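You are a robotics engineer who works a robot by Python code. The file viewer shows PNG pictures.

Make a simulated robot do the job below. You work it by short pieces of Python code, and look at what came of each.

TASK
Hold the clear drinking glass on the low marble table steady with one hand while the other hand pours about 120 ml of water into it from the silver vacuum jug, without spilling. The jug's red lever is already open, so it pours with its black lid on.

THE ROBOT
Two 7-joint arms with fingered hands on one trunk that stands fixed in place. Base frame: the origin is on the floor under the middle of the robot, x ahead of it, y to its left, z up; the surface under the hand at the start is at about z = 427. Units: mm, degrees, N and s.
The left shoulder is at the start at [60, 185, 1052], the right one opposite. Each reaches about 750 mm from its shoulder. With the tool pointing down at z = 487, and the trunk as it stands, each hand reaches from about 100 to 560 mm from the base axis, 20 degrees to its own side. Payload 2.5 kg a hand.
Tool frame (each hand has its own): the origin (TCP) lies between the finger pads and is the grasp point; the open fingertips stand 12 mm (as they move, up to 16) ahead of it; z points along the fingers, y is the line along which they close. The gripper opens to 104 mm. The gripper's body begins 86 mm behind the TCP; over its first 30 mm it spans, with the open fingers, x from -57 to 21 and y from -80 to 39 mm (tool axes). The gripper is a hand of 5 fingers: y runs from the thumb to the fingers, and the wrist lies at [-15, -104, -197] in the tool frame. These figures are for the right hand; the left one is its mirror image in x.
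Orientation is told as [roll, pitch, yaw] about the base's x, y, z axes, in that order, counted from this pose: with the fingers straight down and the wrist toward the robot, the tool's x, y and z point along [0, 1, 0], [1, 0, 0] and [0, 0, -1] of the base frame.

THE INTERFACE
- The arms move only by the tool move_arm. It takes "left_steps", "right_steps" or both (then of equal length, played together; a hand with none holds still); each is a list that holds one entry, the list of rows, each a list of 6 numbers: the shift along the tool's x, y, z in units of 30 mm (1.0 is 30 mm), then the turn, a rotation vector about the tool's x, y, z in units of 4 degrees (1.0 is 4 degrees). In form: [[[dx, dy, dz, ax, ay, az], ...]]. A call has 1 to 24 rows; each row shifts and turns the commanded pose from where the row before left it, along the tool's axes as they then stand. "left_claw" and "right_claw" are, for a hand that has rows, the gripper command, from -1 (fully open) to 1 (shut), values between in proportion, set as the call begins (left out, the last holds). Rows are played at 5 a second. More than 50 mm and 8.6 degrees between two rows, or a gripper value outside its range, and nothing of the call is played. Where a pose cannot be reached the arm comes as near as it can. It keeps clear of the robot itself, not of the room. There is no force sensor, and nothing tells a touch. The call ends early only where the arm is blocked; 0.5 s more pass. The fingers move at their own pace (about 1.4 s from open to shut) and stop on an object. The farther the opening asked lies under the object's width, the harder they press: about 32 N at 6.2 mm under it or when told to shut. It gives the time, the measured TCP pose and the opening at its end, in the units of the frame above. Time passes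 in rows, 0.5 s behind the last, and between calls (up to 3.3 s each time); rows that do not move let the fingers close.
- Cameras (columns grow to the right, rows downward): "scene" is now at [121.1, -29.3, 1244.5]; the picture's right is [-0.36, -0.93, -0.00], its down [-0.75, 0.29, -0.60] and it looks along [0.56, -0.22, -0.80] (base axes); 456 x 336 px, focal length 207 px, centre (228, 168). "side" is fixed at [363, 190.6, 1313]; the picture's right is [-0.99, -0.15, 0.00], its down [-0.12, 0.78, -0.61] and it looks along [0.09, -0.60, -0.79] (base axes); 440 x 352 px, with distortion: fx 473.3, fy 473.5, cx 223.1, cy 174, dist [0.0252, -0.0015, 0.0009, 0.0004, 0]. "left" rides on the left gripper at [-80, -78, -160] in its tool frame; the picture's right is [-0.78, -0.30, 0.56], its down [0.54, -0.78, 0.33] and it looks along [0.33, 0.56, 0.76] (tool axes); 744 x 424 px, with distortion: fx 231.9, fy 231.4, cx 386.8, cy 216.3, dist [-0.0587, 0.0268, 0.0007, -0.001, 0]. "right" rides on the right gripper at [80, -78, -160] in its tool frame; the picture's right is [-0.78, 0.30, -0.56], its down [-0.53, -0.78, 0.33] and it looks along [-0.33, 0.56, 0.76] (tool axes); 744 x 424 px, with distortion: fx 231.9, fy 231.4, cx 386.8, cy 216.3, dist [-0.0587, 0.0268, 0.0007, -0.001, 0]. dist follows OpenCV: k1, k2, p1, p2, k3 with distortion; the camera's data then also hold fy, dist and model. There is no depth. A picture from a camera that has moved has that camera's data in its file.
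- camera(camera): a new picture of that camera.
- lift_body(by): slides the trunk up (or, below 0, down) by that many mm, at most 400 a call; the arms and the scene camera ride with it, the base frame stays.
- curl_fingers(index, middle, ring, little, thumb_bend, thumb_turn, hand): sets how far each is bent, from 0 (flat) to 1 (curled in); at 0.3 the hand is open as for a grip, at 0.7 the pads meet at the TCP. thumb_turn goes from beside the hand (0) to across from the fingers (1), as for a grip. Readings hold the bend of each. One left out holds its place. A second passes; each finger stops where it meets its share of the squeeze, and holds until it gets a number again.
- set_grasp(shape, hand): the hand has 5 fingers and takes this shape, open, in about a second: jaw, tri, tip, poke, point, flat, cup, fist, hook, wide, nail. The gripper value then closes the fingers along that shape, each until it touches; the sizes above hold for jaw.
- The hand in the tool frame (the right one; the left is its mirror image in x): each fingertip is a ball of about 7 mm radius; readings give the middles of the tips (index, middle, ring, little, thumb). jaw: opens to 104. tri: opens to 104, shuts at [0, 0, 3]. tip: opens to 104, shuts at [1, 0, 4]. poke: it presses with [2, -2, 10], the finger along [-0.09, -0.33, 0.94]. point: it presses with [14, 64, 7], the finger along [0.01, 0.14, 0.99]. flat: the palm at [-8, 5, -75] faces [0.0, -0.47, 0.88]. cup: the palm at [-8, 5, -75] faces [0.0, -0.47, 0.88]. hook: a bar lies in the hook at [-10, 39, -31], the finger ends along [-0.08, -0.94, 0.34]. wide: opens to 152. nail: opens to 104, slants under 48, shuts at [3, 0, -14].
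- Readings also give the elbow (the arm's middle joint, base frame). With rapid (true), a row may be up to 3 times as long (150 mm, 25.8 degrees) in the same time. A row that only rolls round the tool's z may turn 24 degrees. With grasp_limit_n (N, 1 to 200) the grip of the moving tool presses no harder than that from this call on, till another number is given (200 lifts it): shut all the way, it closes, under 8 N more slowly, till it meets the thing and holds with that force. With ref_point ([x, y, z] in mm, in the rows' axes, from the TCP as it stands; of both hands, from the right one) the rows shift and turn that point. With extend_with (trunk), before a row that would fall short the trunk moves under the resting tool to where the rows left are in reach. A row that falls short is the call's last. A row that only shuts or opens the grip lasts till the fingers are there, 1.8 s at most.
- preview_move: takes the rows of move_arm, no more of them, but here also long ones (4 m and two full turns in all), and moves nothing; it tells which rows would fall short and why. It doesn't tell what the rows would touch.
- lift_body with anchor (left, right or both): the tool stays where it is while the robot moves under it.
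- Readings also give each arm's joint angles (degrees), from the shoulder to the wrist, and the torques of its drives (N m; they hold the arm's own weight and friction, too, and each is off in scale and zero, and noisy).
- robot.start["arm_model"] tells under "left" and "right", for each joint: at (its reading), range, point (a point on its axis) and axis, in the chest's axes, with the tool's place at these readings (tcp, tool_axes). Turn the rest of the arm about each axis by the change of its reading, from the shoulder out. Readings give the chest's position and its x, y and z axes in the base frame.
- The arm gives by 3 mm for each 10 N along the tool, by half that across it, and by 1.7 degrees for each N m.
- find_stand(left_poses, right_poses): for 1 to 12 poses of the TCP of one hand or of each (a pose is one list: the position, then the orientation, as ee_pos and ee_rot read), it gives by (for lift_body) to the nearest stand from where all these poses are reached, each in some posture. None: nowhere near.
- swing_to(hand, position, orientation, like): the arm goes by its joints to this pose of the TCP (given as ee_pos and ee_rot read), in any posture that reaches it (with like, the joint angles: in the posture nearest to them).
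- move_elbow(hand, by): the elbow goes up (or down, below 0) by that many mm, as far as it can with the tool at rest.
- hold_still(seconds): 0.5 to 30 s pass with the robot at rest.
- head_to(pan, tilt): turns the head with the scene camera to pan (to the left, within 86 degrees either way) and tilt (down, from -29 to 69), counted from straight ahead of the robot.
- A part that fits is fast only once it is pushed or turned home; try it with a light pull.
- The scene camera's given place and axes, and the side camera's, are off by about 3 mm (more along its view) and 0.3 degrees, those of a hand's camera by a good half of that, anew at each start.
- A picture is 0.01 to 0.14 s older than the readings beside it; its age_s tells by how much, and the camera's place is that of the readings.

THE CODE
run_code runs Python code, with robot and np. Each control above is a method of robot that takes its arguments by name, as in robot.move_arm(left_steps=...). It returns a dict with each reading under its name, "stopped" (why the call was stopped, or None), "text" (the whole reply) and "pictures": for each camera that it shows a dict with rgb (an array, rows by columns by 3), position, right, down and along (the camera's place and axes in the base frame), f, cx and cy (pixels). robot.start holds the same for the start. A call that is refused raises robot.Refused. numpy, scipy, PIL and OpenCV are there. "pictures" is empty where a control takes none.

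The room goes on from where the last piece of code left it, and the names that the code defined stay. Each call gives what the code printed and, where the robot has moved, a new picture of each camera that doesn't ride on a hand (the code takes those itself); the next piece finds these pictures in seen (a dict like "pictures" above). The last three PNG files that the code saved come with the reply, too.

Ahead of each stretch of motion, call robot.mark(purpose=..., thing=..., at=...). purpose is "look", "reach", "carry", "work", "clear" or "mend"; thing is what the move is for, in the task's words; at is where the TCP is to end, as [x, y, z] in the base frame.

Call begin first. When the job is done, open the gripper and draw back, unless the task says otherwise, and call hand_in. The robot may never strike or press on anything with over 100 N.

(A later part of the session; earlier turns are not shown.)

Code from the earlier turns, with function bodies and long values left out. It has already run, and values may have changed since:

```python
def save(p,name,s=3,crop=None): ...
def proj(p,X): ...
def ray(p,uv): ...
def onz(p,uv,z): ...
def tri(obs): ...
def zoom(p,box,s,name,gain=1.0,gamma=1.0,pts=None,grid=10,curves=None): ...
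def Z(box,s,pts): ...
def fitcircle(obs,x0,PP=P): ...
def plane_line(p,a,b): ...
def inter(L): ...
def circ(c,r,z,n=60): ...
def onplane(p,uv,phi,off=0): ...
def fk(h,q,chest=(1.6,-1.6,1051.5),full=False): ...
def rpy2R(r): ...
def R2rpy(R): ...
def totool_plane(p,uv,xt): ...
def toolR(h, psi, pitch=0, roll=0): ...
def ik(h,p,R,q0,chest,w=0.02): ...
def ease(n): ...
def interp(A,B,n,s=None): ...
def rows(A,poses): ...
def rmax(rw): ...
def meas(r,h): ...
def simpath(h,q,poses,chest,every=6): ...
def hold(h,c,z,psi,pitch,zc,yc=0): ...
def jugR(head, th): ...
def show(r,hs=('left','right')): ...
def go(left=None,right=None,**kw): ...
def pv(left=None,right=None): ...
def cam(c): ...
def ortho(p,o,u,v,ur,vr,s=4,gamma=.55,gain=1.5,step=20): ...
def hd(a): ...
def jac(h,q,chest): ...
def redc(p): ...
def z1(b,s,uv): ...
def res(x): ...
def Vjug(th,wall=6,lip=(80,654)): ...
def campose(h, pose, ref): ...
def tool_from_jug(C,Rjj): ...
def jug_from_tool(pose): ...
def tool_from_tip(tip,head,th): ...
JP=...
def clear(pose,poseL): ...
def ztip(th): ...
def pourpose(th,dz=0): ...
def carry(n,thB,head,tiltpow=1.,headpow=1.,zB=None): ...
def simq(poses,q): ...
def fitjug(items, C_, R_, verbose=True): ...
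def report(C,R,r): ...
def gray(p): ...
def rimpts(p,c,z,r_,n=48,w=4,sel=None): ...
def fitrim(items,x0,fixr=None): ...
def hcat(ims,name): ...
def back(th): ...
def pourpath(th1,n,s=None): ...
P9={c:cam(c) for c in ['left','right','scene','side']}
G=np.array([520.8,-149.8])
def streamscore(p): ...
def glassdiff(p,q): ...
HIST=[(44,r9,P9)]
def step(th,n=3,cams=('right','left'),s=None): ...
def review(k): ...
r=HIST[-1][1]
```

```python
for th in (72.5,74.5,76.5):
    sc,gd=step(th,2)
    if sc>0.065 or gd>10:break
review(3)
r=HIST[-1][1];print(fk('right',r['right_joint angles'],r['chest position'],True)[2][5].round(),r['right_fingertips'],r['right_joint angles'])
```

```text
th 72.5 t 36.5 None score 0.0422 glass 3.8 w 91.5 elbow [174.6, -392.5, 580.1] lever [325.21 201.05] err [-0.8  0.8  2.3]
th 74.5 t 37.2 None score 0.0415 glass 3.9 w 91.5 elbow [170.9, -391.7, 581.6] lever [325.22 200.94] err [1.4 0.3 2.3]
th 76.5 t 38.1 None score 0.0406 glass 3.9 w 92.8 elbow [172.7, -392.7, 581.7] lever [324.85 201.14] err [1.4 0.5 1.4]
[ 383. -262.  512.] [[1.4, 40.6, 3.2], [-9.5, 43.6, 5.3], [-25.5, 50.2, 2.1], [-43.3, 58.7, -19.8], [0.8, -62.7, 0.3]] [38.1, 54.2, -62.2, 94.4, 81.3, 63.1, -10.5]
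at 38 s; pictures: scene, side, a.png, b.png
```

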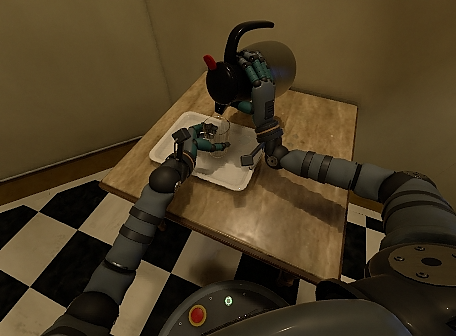

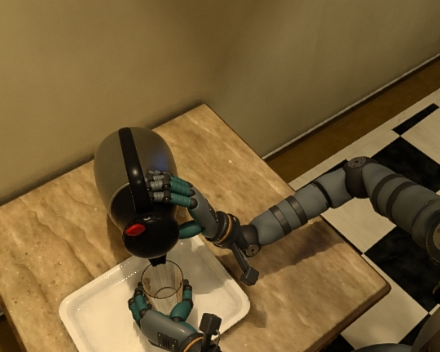

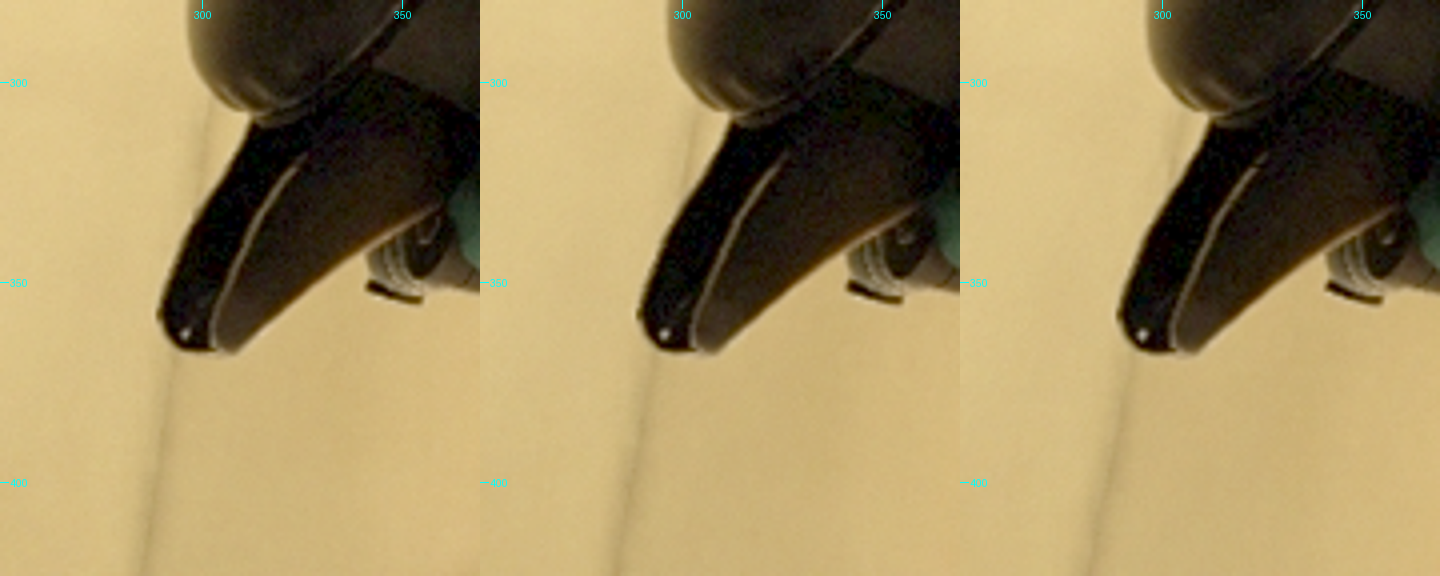

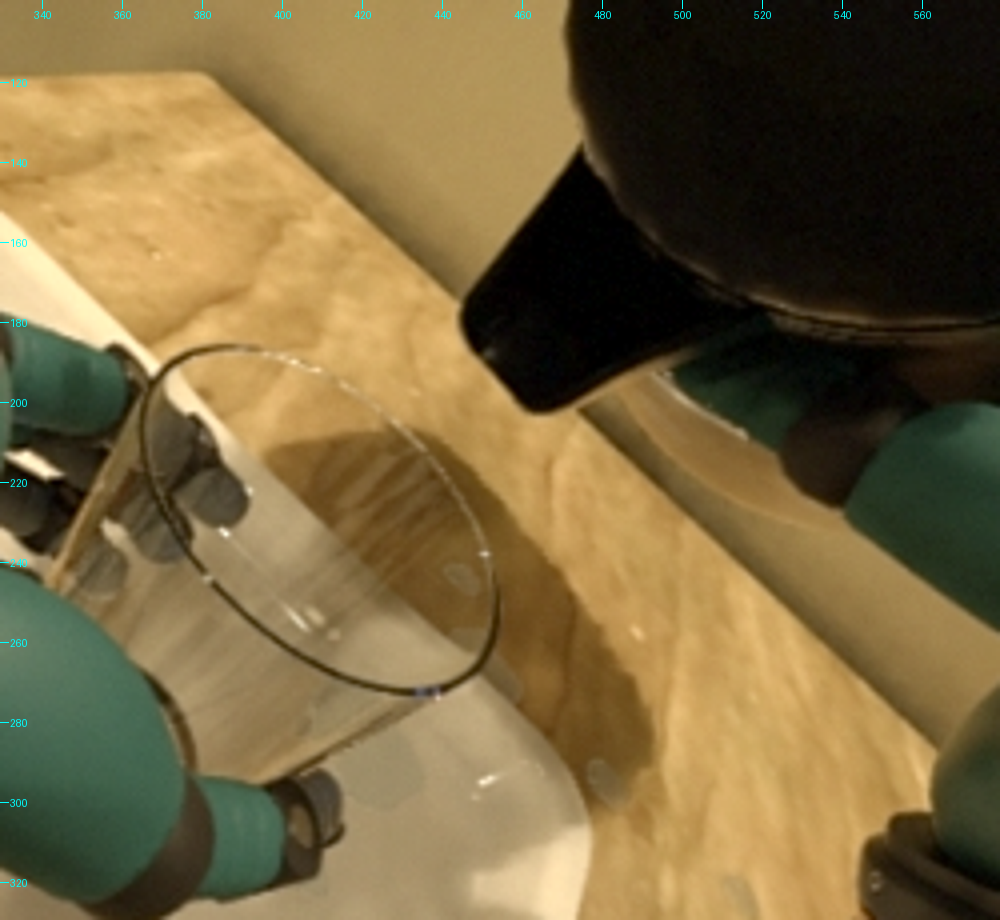

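```python
print([(t,round(Vjug(t,6,(39,652)))) for t in range(60,100,5)])
for th in (78.5,80.5,82.5):
    sc,gd=step(th,2)
    if sc>0.065 or gd>10:break
review(3)
r=HIST[-1][1];print(fk('right',r['right_joint angles'],r['chest position'],True)[2][5].round(),r['right_fingertips'],r['right_joint angles'])
C,R=jug_from_tool(meas(r,'right'))
zoom(cam('scene'),(190,10,310,170),7,'c.png',1.3,0.7,pts=JP@R.T+C)
```

```text
[(60, 1824), (65, 1598), (70, 1326), (75, 1048), (80, 779), (85, 528), (90, 303), (95, 119)]
th 78.5 t 39.0 None score 0.042 glass 11.9 w 92.1 elbow [174.5, -396.2, 583.2] lever [324.52 201.35] err [ 0.5 -0.   1.1]
[ 383. -263.  512.] [[2.8, 40.3, 4.4], [-9.5, 43.6, 5.3], [-25.8, 50.0, 1.4], [-43.6, 59.4, -19.7], [0.8, -62.7, 0.3]] [38.3, 54.5, -62.4, 94.4, 79.8, 63.1, -10.9]
at 39 s; pictures: scene, side, a.png, b.png, c.png
```

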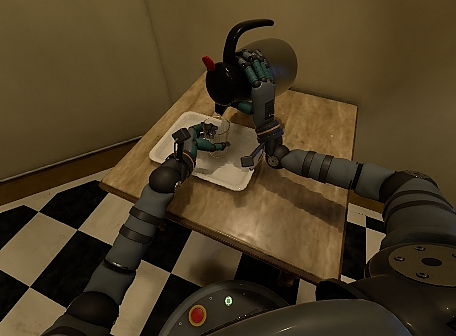

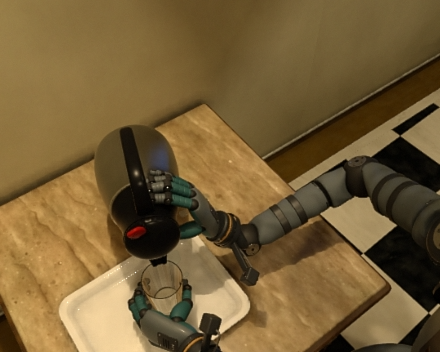

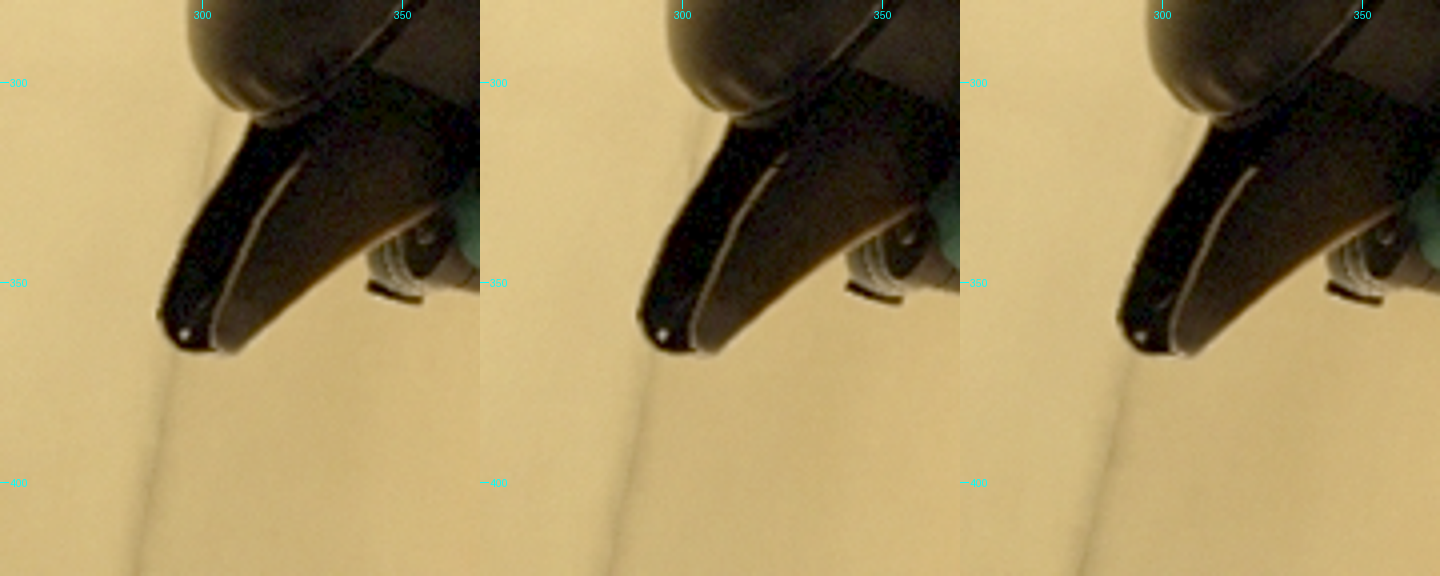

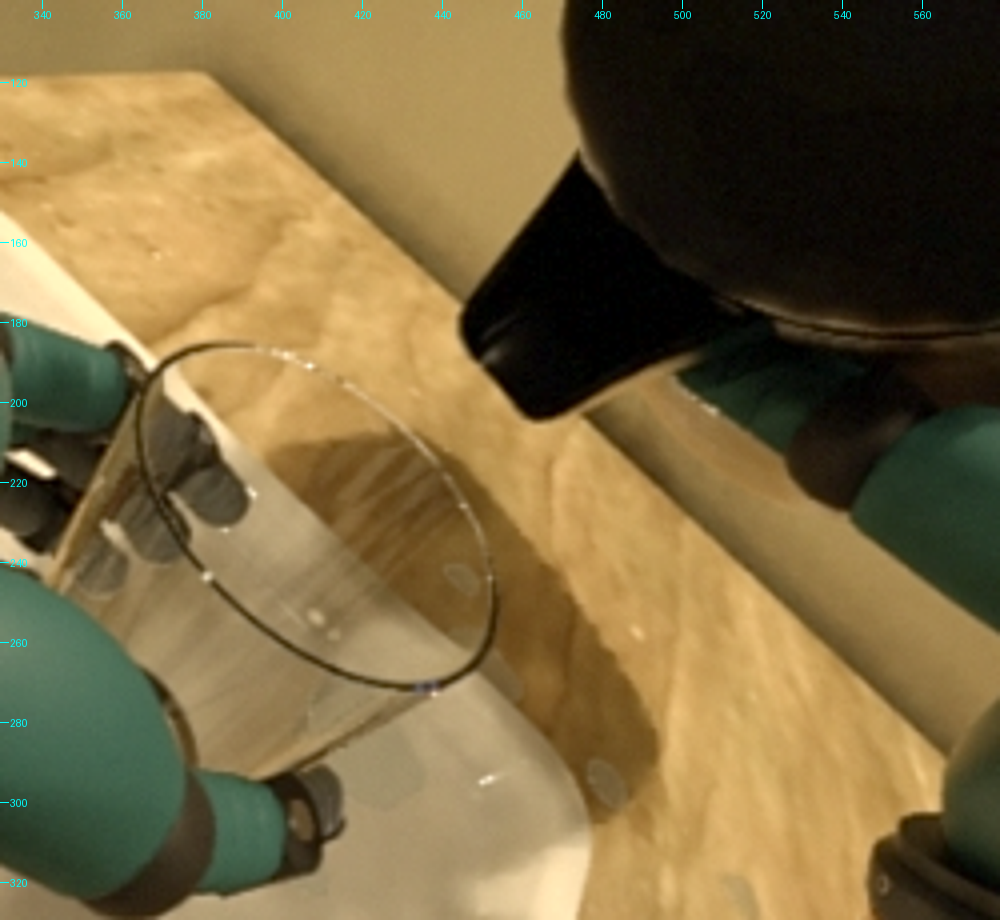

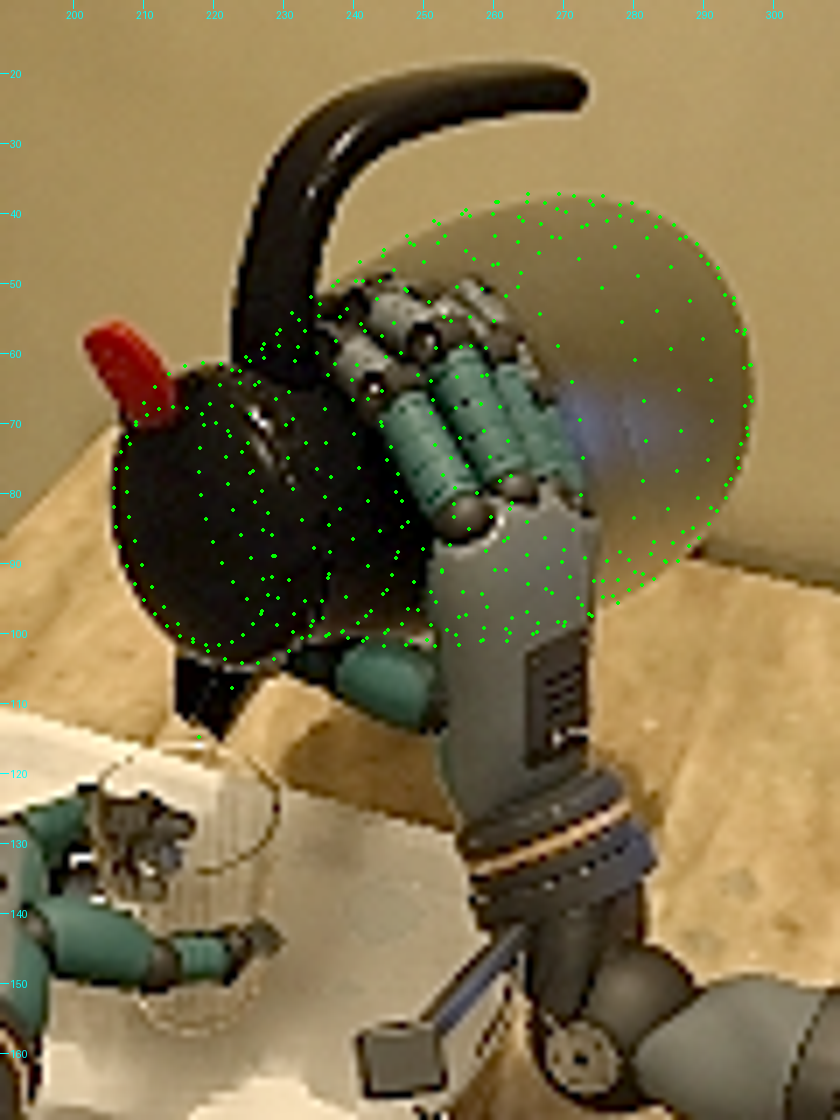

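```python
for th in (80.5,82.5,84.5):
    sc,gd=step(th,2)
    if sc>0.065 or gd>12:break
review(3)
r=HIST[-1][1];show(r);print(r['right_fingertips'],r['left_fingertips'])
```

```text
th 80.5 t 39.8 None score 0.0449 glass 12.8 w 91.4 elbow [174.4, -395.9, 586.2] lever [324.88 199.7 ] err [1.4 0.9 1.5]
t 39.8 stopped None chest [4.0, -1.6, 711.2]
left pos [521.5, -160.5, 487.8] err [-0.6  1.2  0.7] [-0.12  0.08 -0.3 ] w 54.9 bend [0.48, 0.48, 0.49, 0.53, 0.5, 1.0]
    q [29.8, 2.3, -43.2, 89.0, 14.3, -36.2, 84.6] elbow [207.1, 183.4, 482.8] tau [9.01, -2.93, 2.35, 4.51, -0.06, 1.3, -0.01]
right pos [551.9, -200.6, 644.4] err [1.4 0.9 1.5] [-0.26  0.08 -0.08] w 91.4 bend [0.45, 0.41, 0.38, 0.29, 0.37, 0.96]
    q [38.7, 54.7, -62.7, 94.2, 78.4, 62.9, -11.3] elbow [174.4, -395.9, 586.2] tau [14.19, 4.49, 9.66, 3.96, -2.37, 2.57, -0.75]
[[2.8, 40.3, 4.4], [-9.5, 43.6, 5.3], [-26.4, 48.7, 1.1], [-43.3, 57.9, -18.7], [3.0, -63.2, 0.3]] [[-6.6, 35.0, 4.3], [11.1, 36.2, 4.0], [28.4, 37.0, -0.3], [42.9, 32.2, -12.0], [-0.2, -34.8, 2.3]]
at 40 s; pictures: scene, side, a.png, b.png
```

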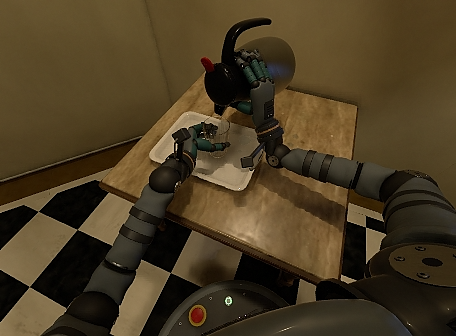

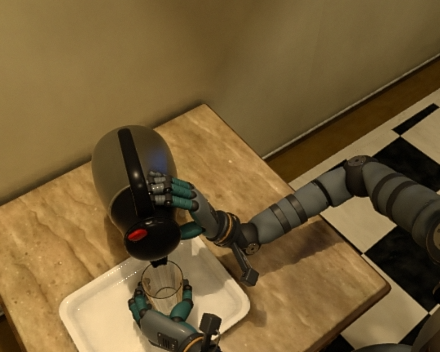

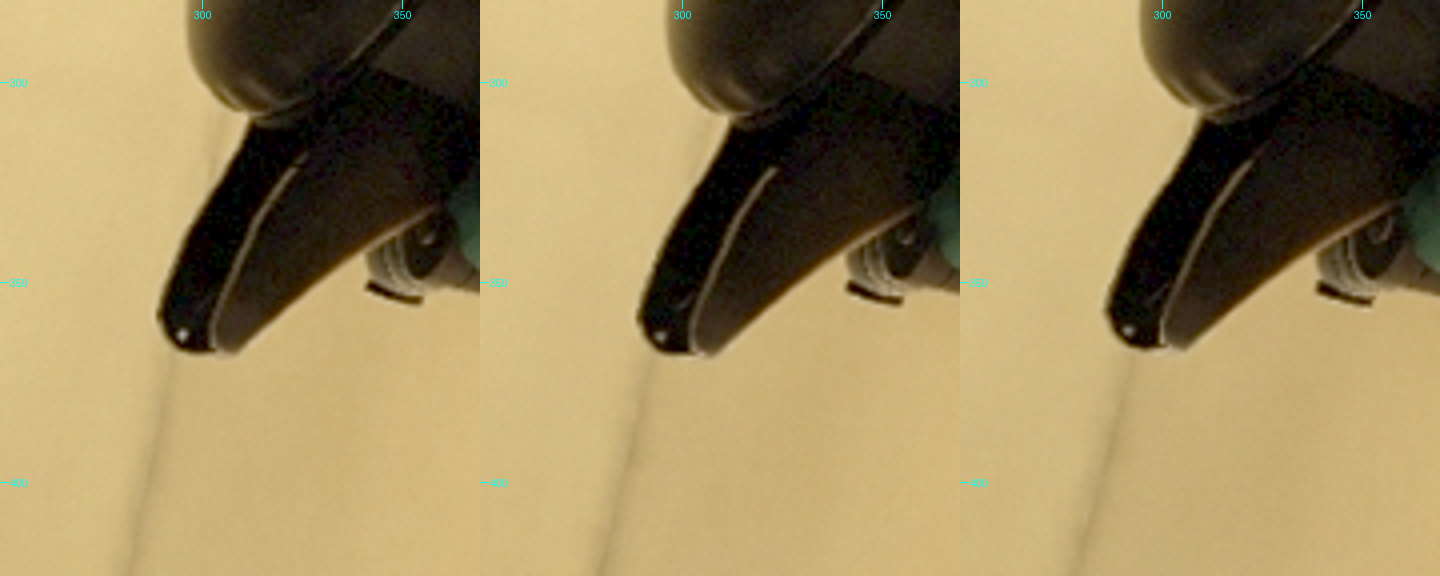

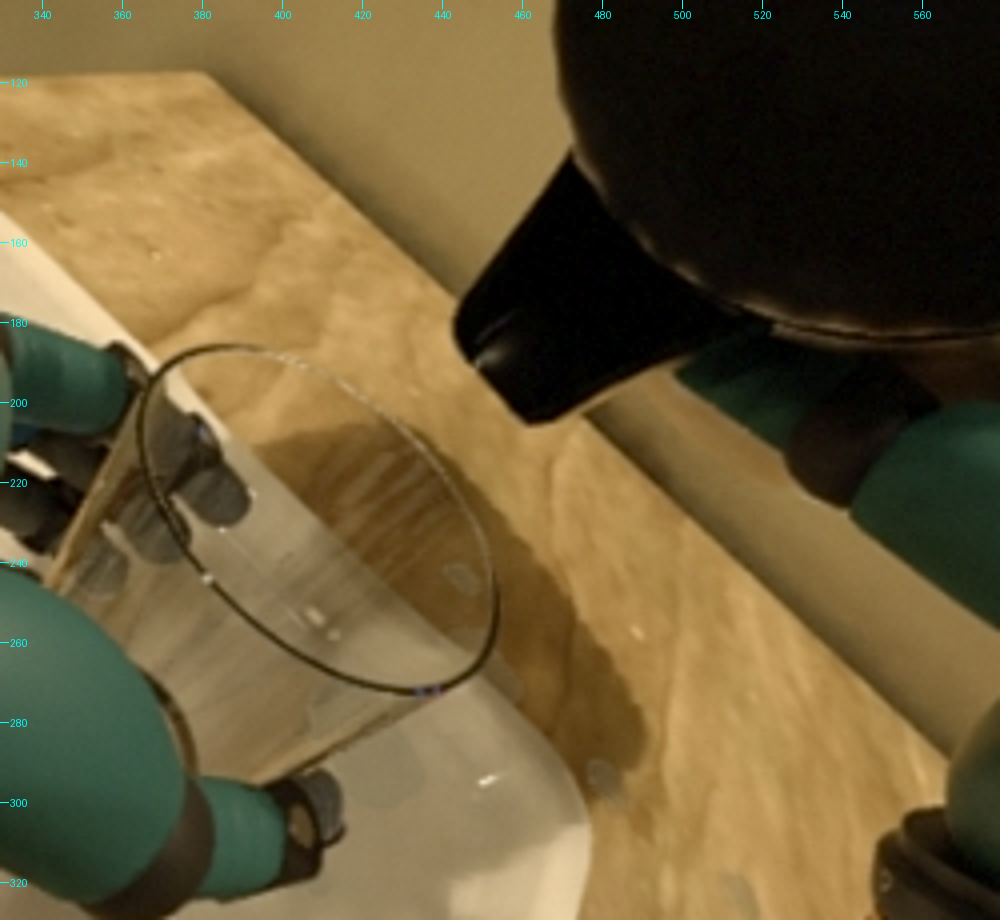

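```python
for th in (82.5,84.5,86.5):
    sc,gd=step(th,2)
    if sc>0.065 or gd>16:break
review(3)
r=HIST[-1][1];show(r);print(r['right_fingertips'],r['left_fingertips'])
```

```text
th 82.5 t 40.5 None score 0.0412 glass 4.9 w 90.4 elbow [174.4, -395.9, 586.2] lever [325.13 198.63] err [1.4 0.5 1.6]
th 84.5 t 41.7 None score 0.038 glass 39.0 w 90.5 elbow [174.1, -398.5, 585.8] lever [325.09 198.67] err [ 1.  -0.4  0.4]
t 41.7 stopped None chest [4.0, -1.6, 711.2]
left pos [521.6, -160.5, 487.8] err [-0.5  1.2  0.7] [-0.12  0.08 -0.3 ] w 54.9 bend [0.48, 0.48, 0.49, 0.53, 0.5, 1.0]
    q [29.8, 2.3, -43.2, 89.0, 14.3, -36.2, 84.6] elbow [207.1, 183.4, 482.8] tau [9.06, -2.86, 2.43, 4.44, -0.09, 1.27, -0.02]
right pos [549.0, -196.5, 645.7] err [ 1.  -0.4  0.4] [ 0.19 -0.06 -0.1 ] w 90.5 bend [0.45, 0.42, 0.38, 0.32, 0.37, 0.96]
    q [39.4, 54.9, -63.2, 93.7, 75.5, 62.6, -11.8] elbow [174.1, -398.5, 585.8] tau [14.11, 4.34, 9.82, 3.84, -2.11, 2.73, -0.72]
[[2.8, 39.0, 4.1], [-9.7, 43.3, 5.9], [-26.4, 48.7, 1.1], [-42.0, 55.4, -18.0], [3.7, -63.1, 0.5]] [[-6.6, 35.0, 4.3], [11.1, 36.2, 4.0], [28.4, 37.0, -0.3], [42.9, 32.2, -12.0], [-0.2, -34.8, 2.3]]
at 42 s; pictures: scene, side, a.png, b.png
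```

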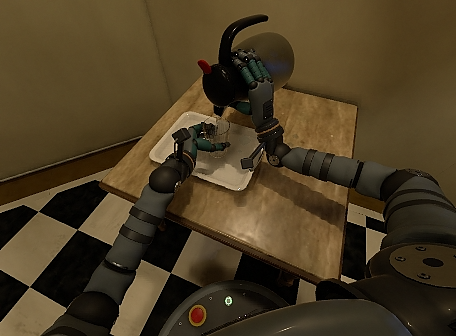

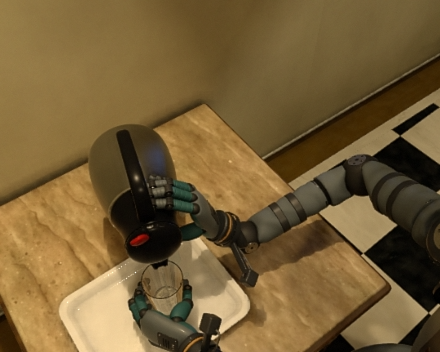

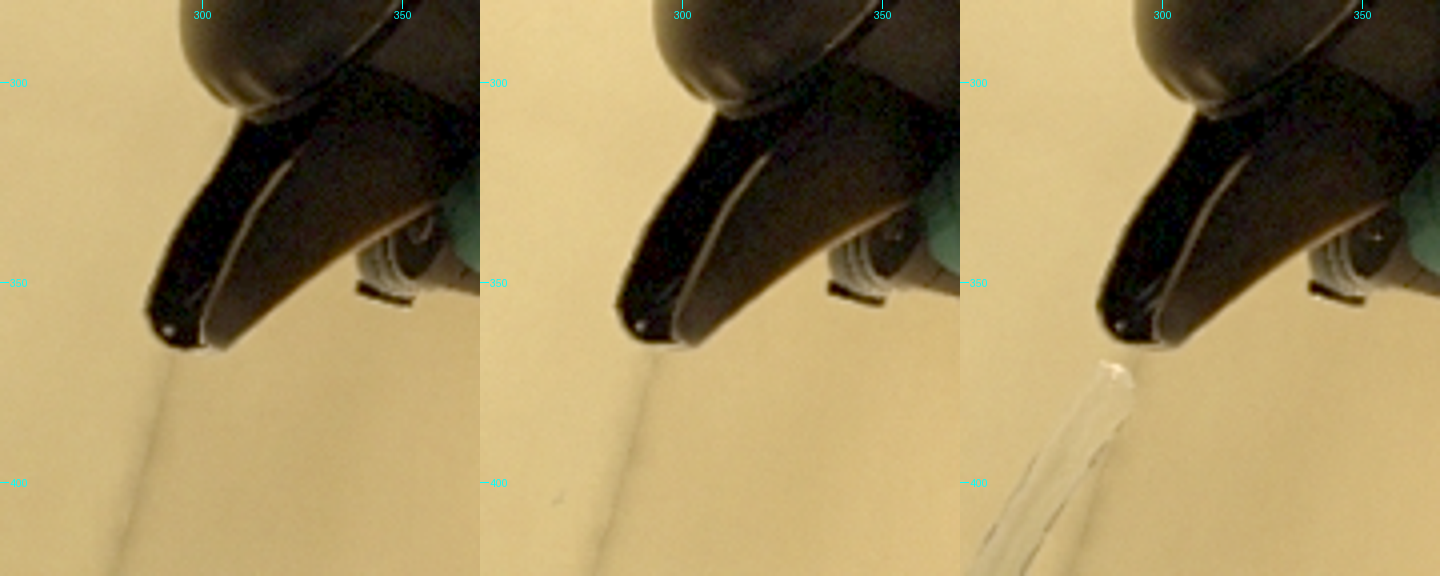

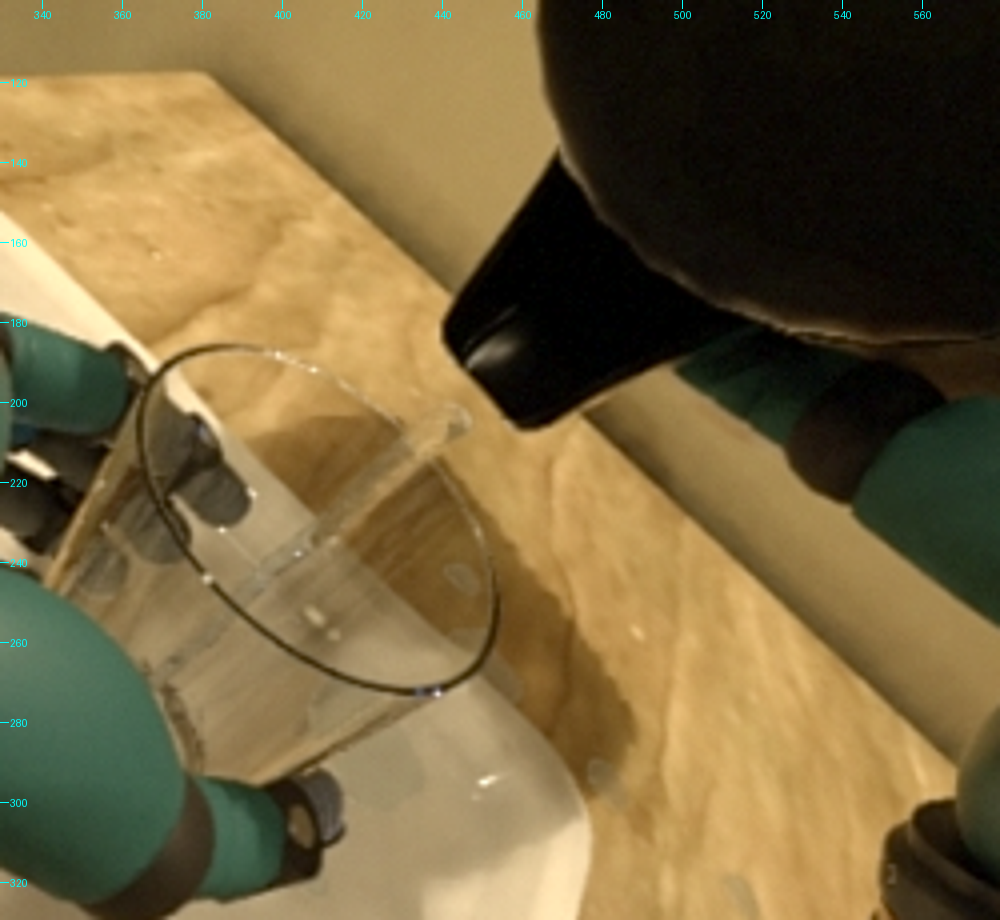

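```python
Q={c:cam(c) for c in ['left','right','side','scene']};W1=Q
hcat([zoom(HIST[-2][2]['left'],(330,180,465,310),6,None,1.5,1.0),zoom(Q['left'],(330,180,465,310),6,None,1.5,1.0)],'a.png')
hcat([zoom(seen['side'],(135,250,195,320),10,None,1.4,1.0),zoom(Q['side'],(135,250,195,320),10,None,1.4,1.0),zoom(Q['right'],(240,330,330,424),7,None,1.3,0.8)],'b.png')
hcat([zoom(seen['scene'],(195,110,245,170),12,None,1.4,1.0),zoom(Q['scene'],(195,110,245,170),12,None,1.4,1.0)],'c.png')
```

```text
at 46 s; pictures: a.png, b.png, c.png
```

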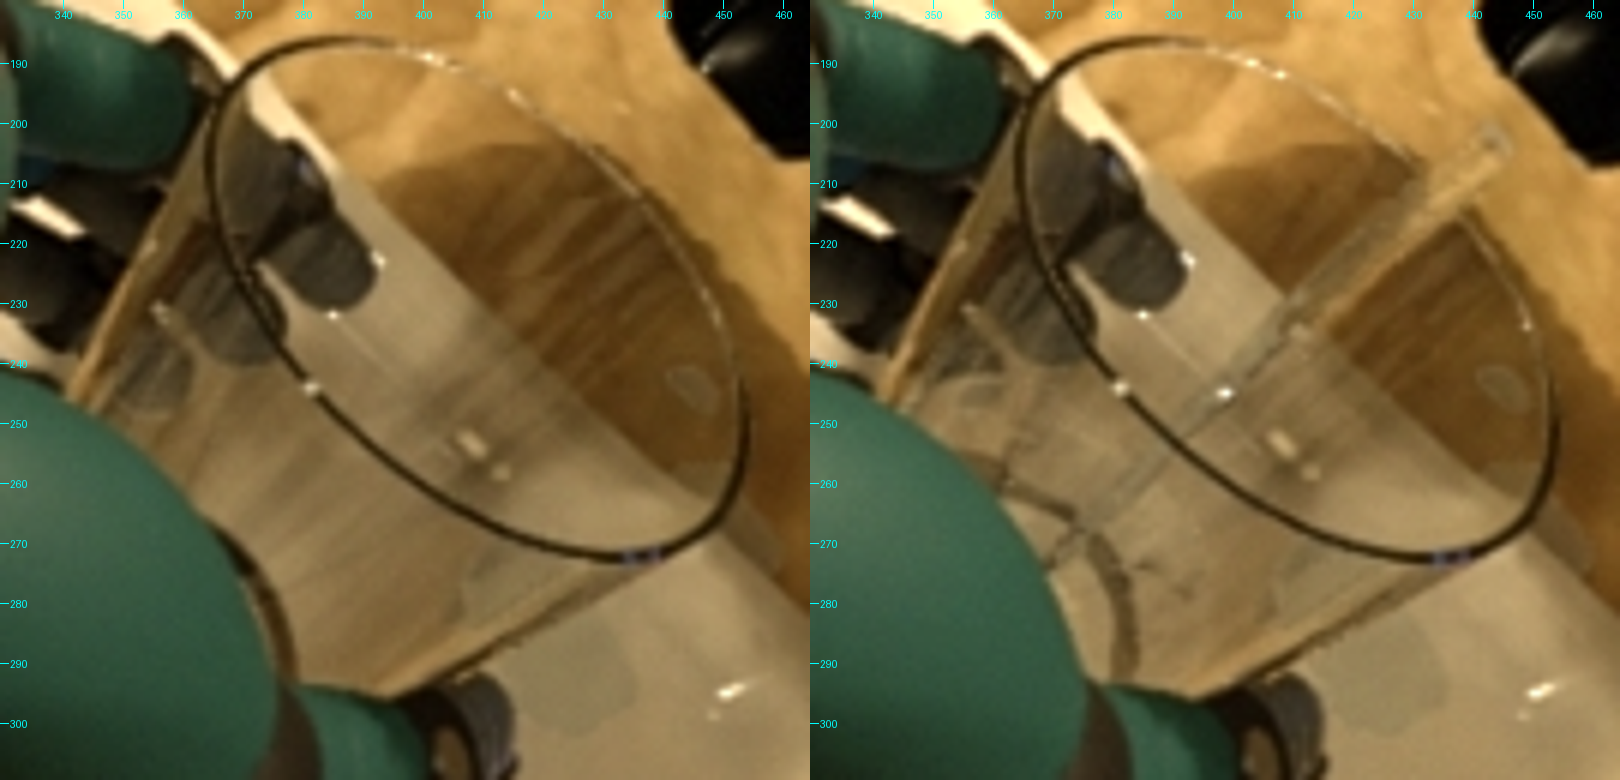

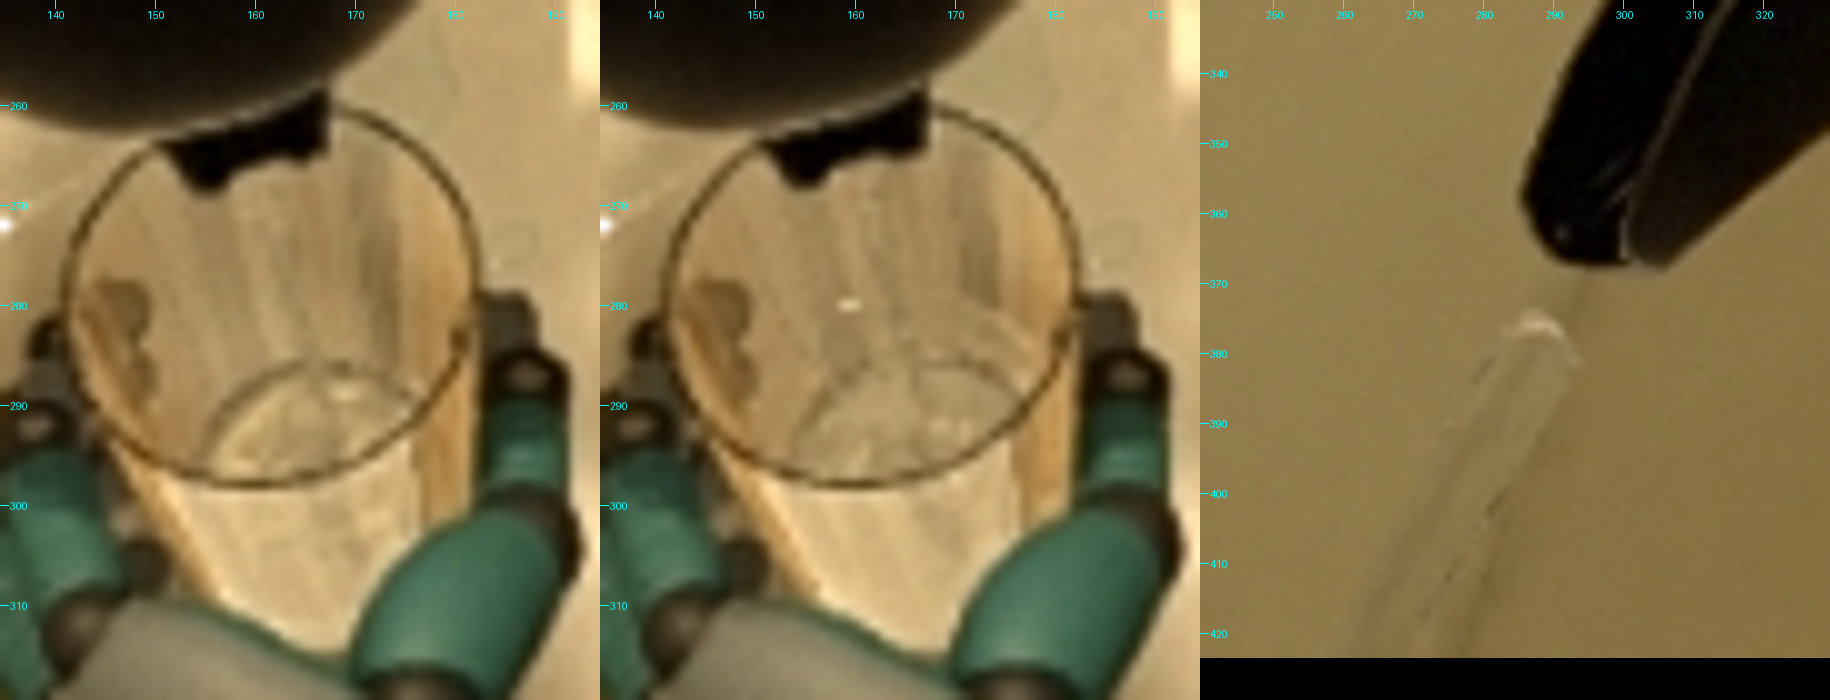

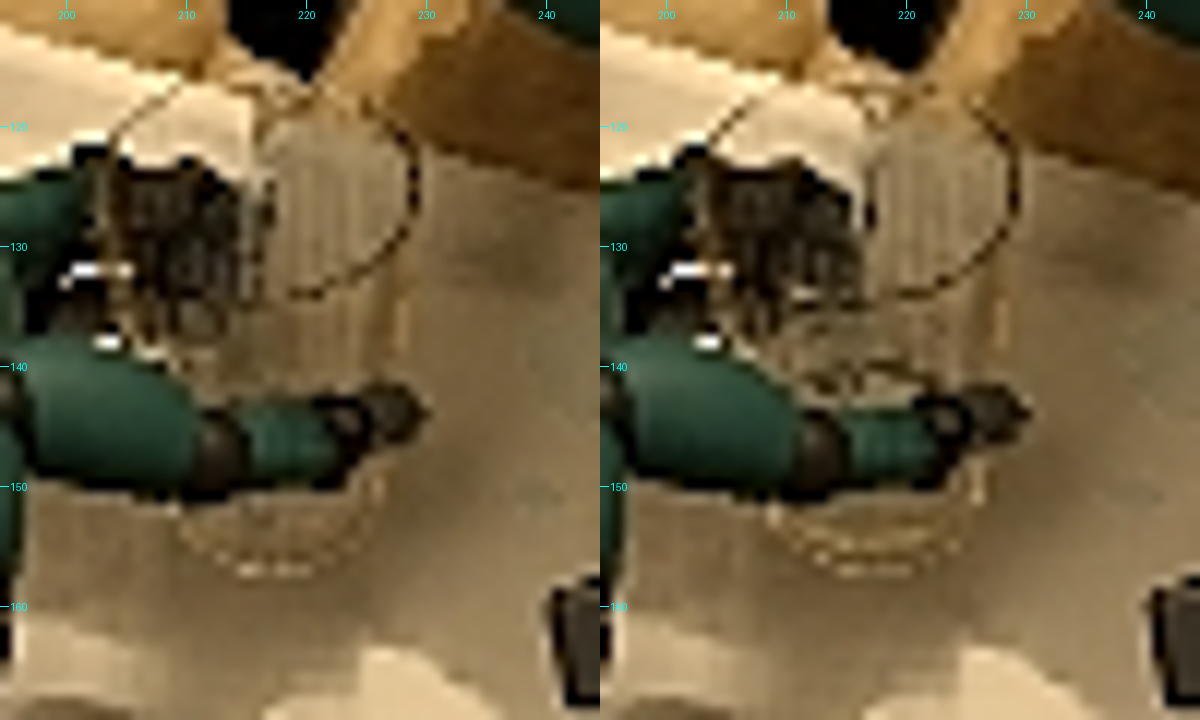

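```python
r=go(right=pourpath(78,3,np.array([.45,.85,1.])))
Q={c:cam(c) for c in ['left','right','side','scene']};W2=Q;show(r)
hcat([zoom(HIST[-2][2]['left'],(330,180,465,310),6,None,1.5,1.0),zoom(Q['left'],(330,180,465,310),6,None,1.5,1.0)],'a.png')
hcat([zoom(Q['side'],(135,250,195,320),10,None,1.4,1.0),zoom(Q['right'],(240,330,330,424),7,None,1.3,0.8),zoom(Q['scene'],(195,110,245,170),12,None,1.4,1.0)],'b.png')
```

```text
t 49.1 stopped None chest [4.0, -1.6, 710.9]
left pos [521.5, -160.5, 487.9] err [-0.6  1.2  0.8] [-0.12  0.08 -0.3 ] w 55.4 bend [0.48, 0.48, 0.48, 0.53, 0.49, 1.0]
    q [29.8, 2.3, -43.2, 89.1, 14.4, -36.3, 84.6] elbow [208.8, 182.9, 481.7] tau [9.35, -2.57, 2.36, 4.49, -0.04, 1.39, -0.01]
right pos [553.2, -205.3, 642.7] err [ 1.2 -0.5  1.5] [-0.17 -0.11  0.  ] w 90.5 bend [0.45, 0.41, 0.38, 0.31, 0.37, 0.96]
    q [38.3, 54.5, -62.4, 94.5, 80.2, 63.1, -10.7] elbow [173.3, -395.8, 582.3] tau [13.45, 4.64, 9.5, 3.79, -2.45, 2.51, -0.72]
at 49 s; pictures: scene, side, a.png, b.png
```

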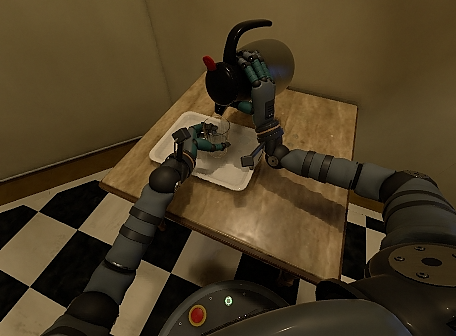

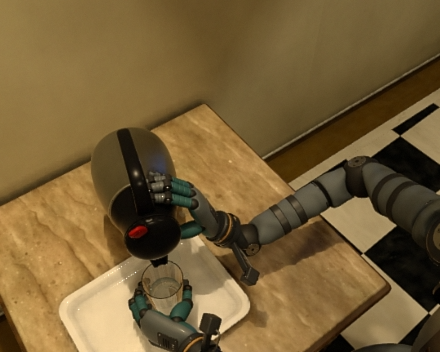

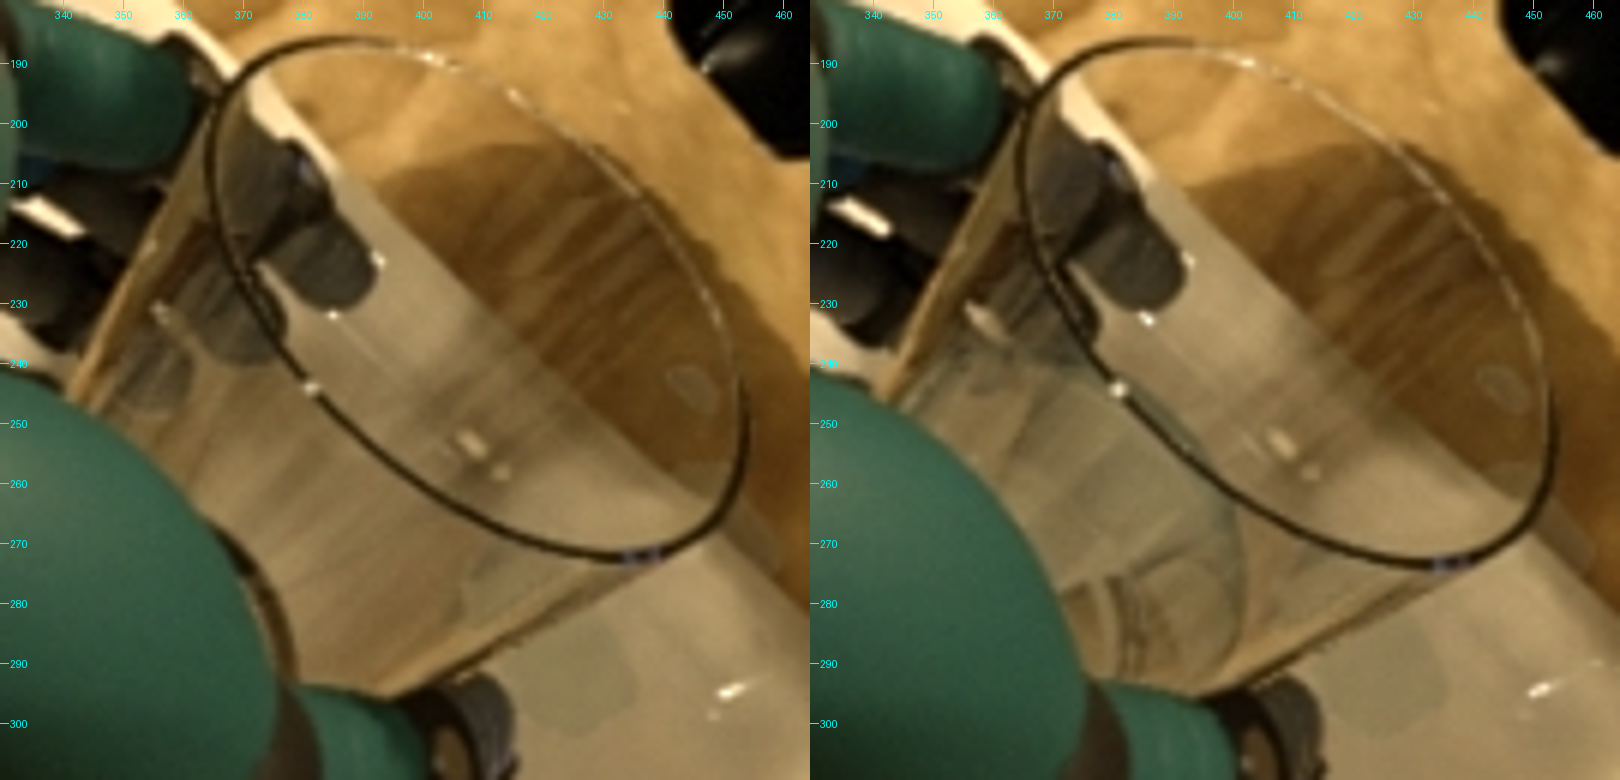

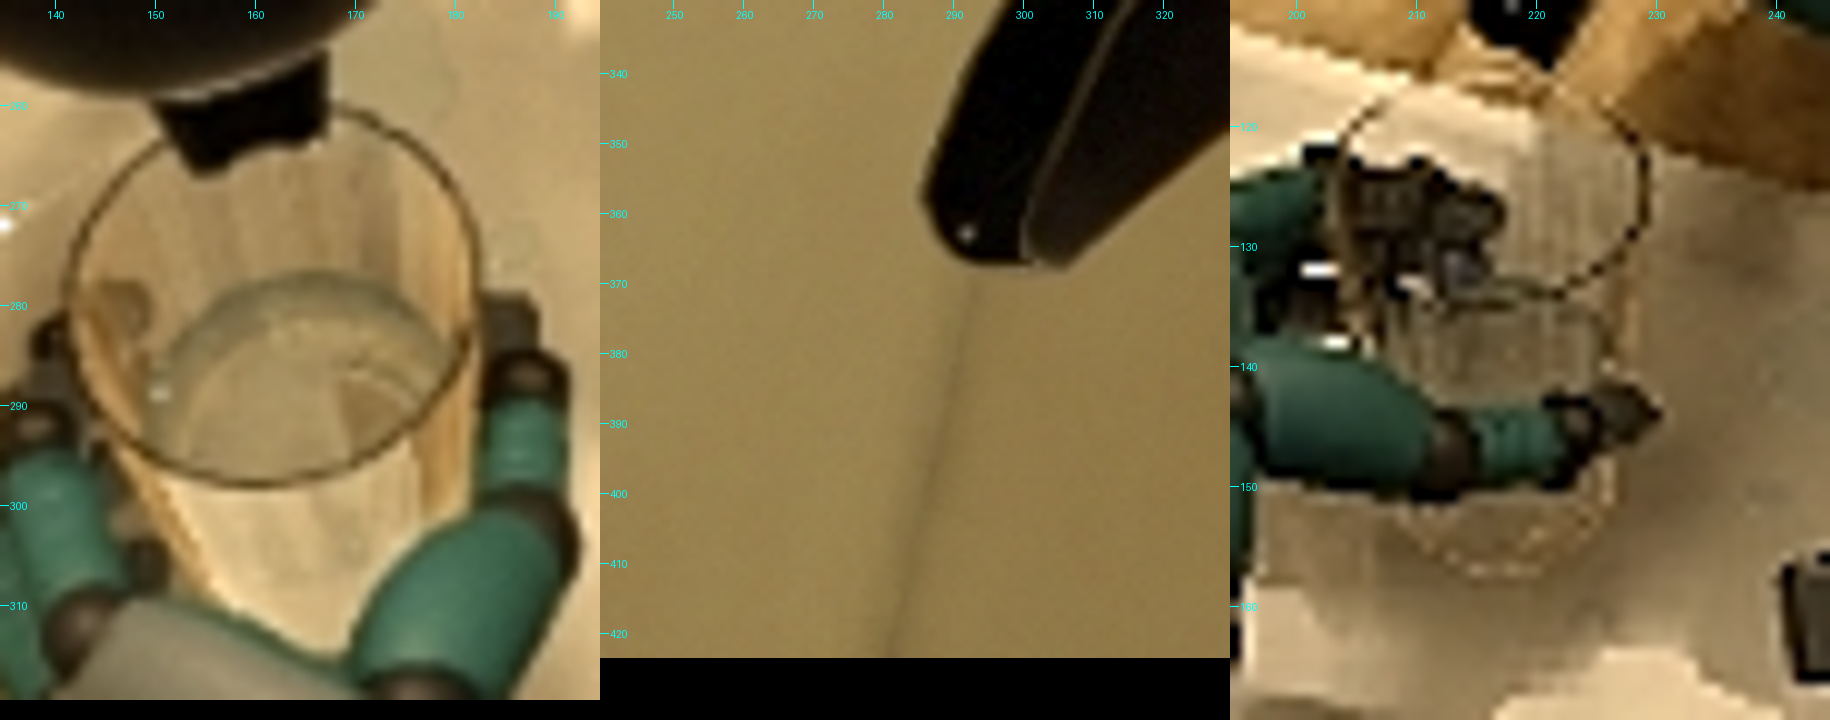

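```python
Q={c:cam(c) for c in ['left','side','scene']};W3=Q
def avg(c,n=4):
    ps=[cam(c) for _ in range(n)];q=dict(ps[0]);q['rgb']=np.mean([np.asarray(p['rgb'],float) for p in ps],0);return q
WL=avg('left');WS=avg('side')
zoom(WL,(335,215,435,305),11,'a.png',1.7,1.1);zoom(WS,(135,255,190,320),16,'b.png',1.4,1.1)
zoom(P9['left'],(335,215,435,305),11,'c.png',1.7,1.1)
for p,w,z in((WL,7,532),(WS,3,537)):
    a=rimpts(p,G,z,36.,w=w);print(len(a),fitrim([(p,a)],[*G,z,36],36.0))
```

```text
32 (array([ 519.34, -148.56,  533.76,   36.  ]), np.float64(0.23))
39 (array([ 524.5 , -152.73,  535.02,   36.  ]), np.float64(0.14))
at 49 s; pictures: a.png, b.png, c.png
```

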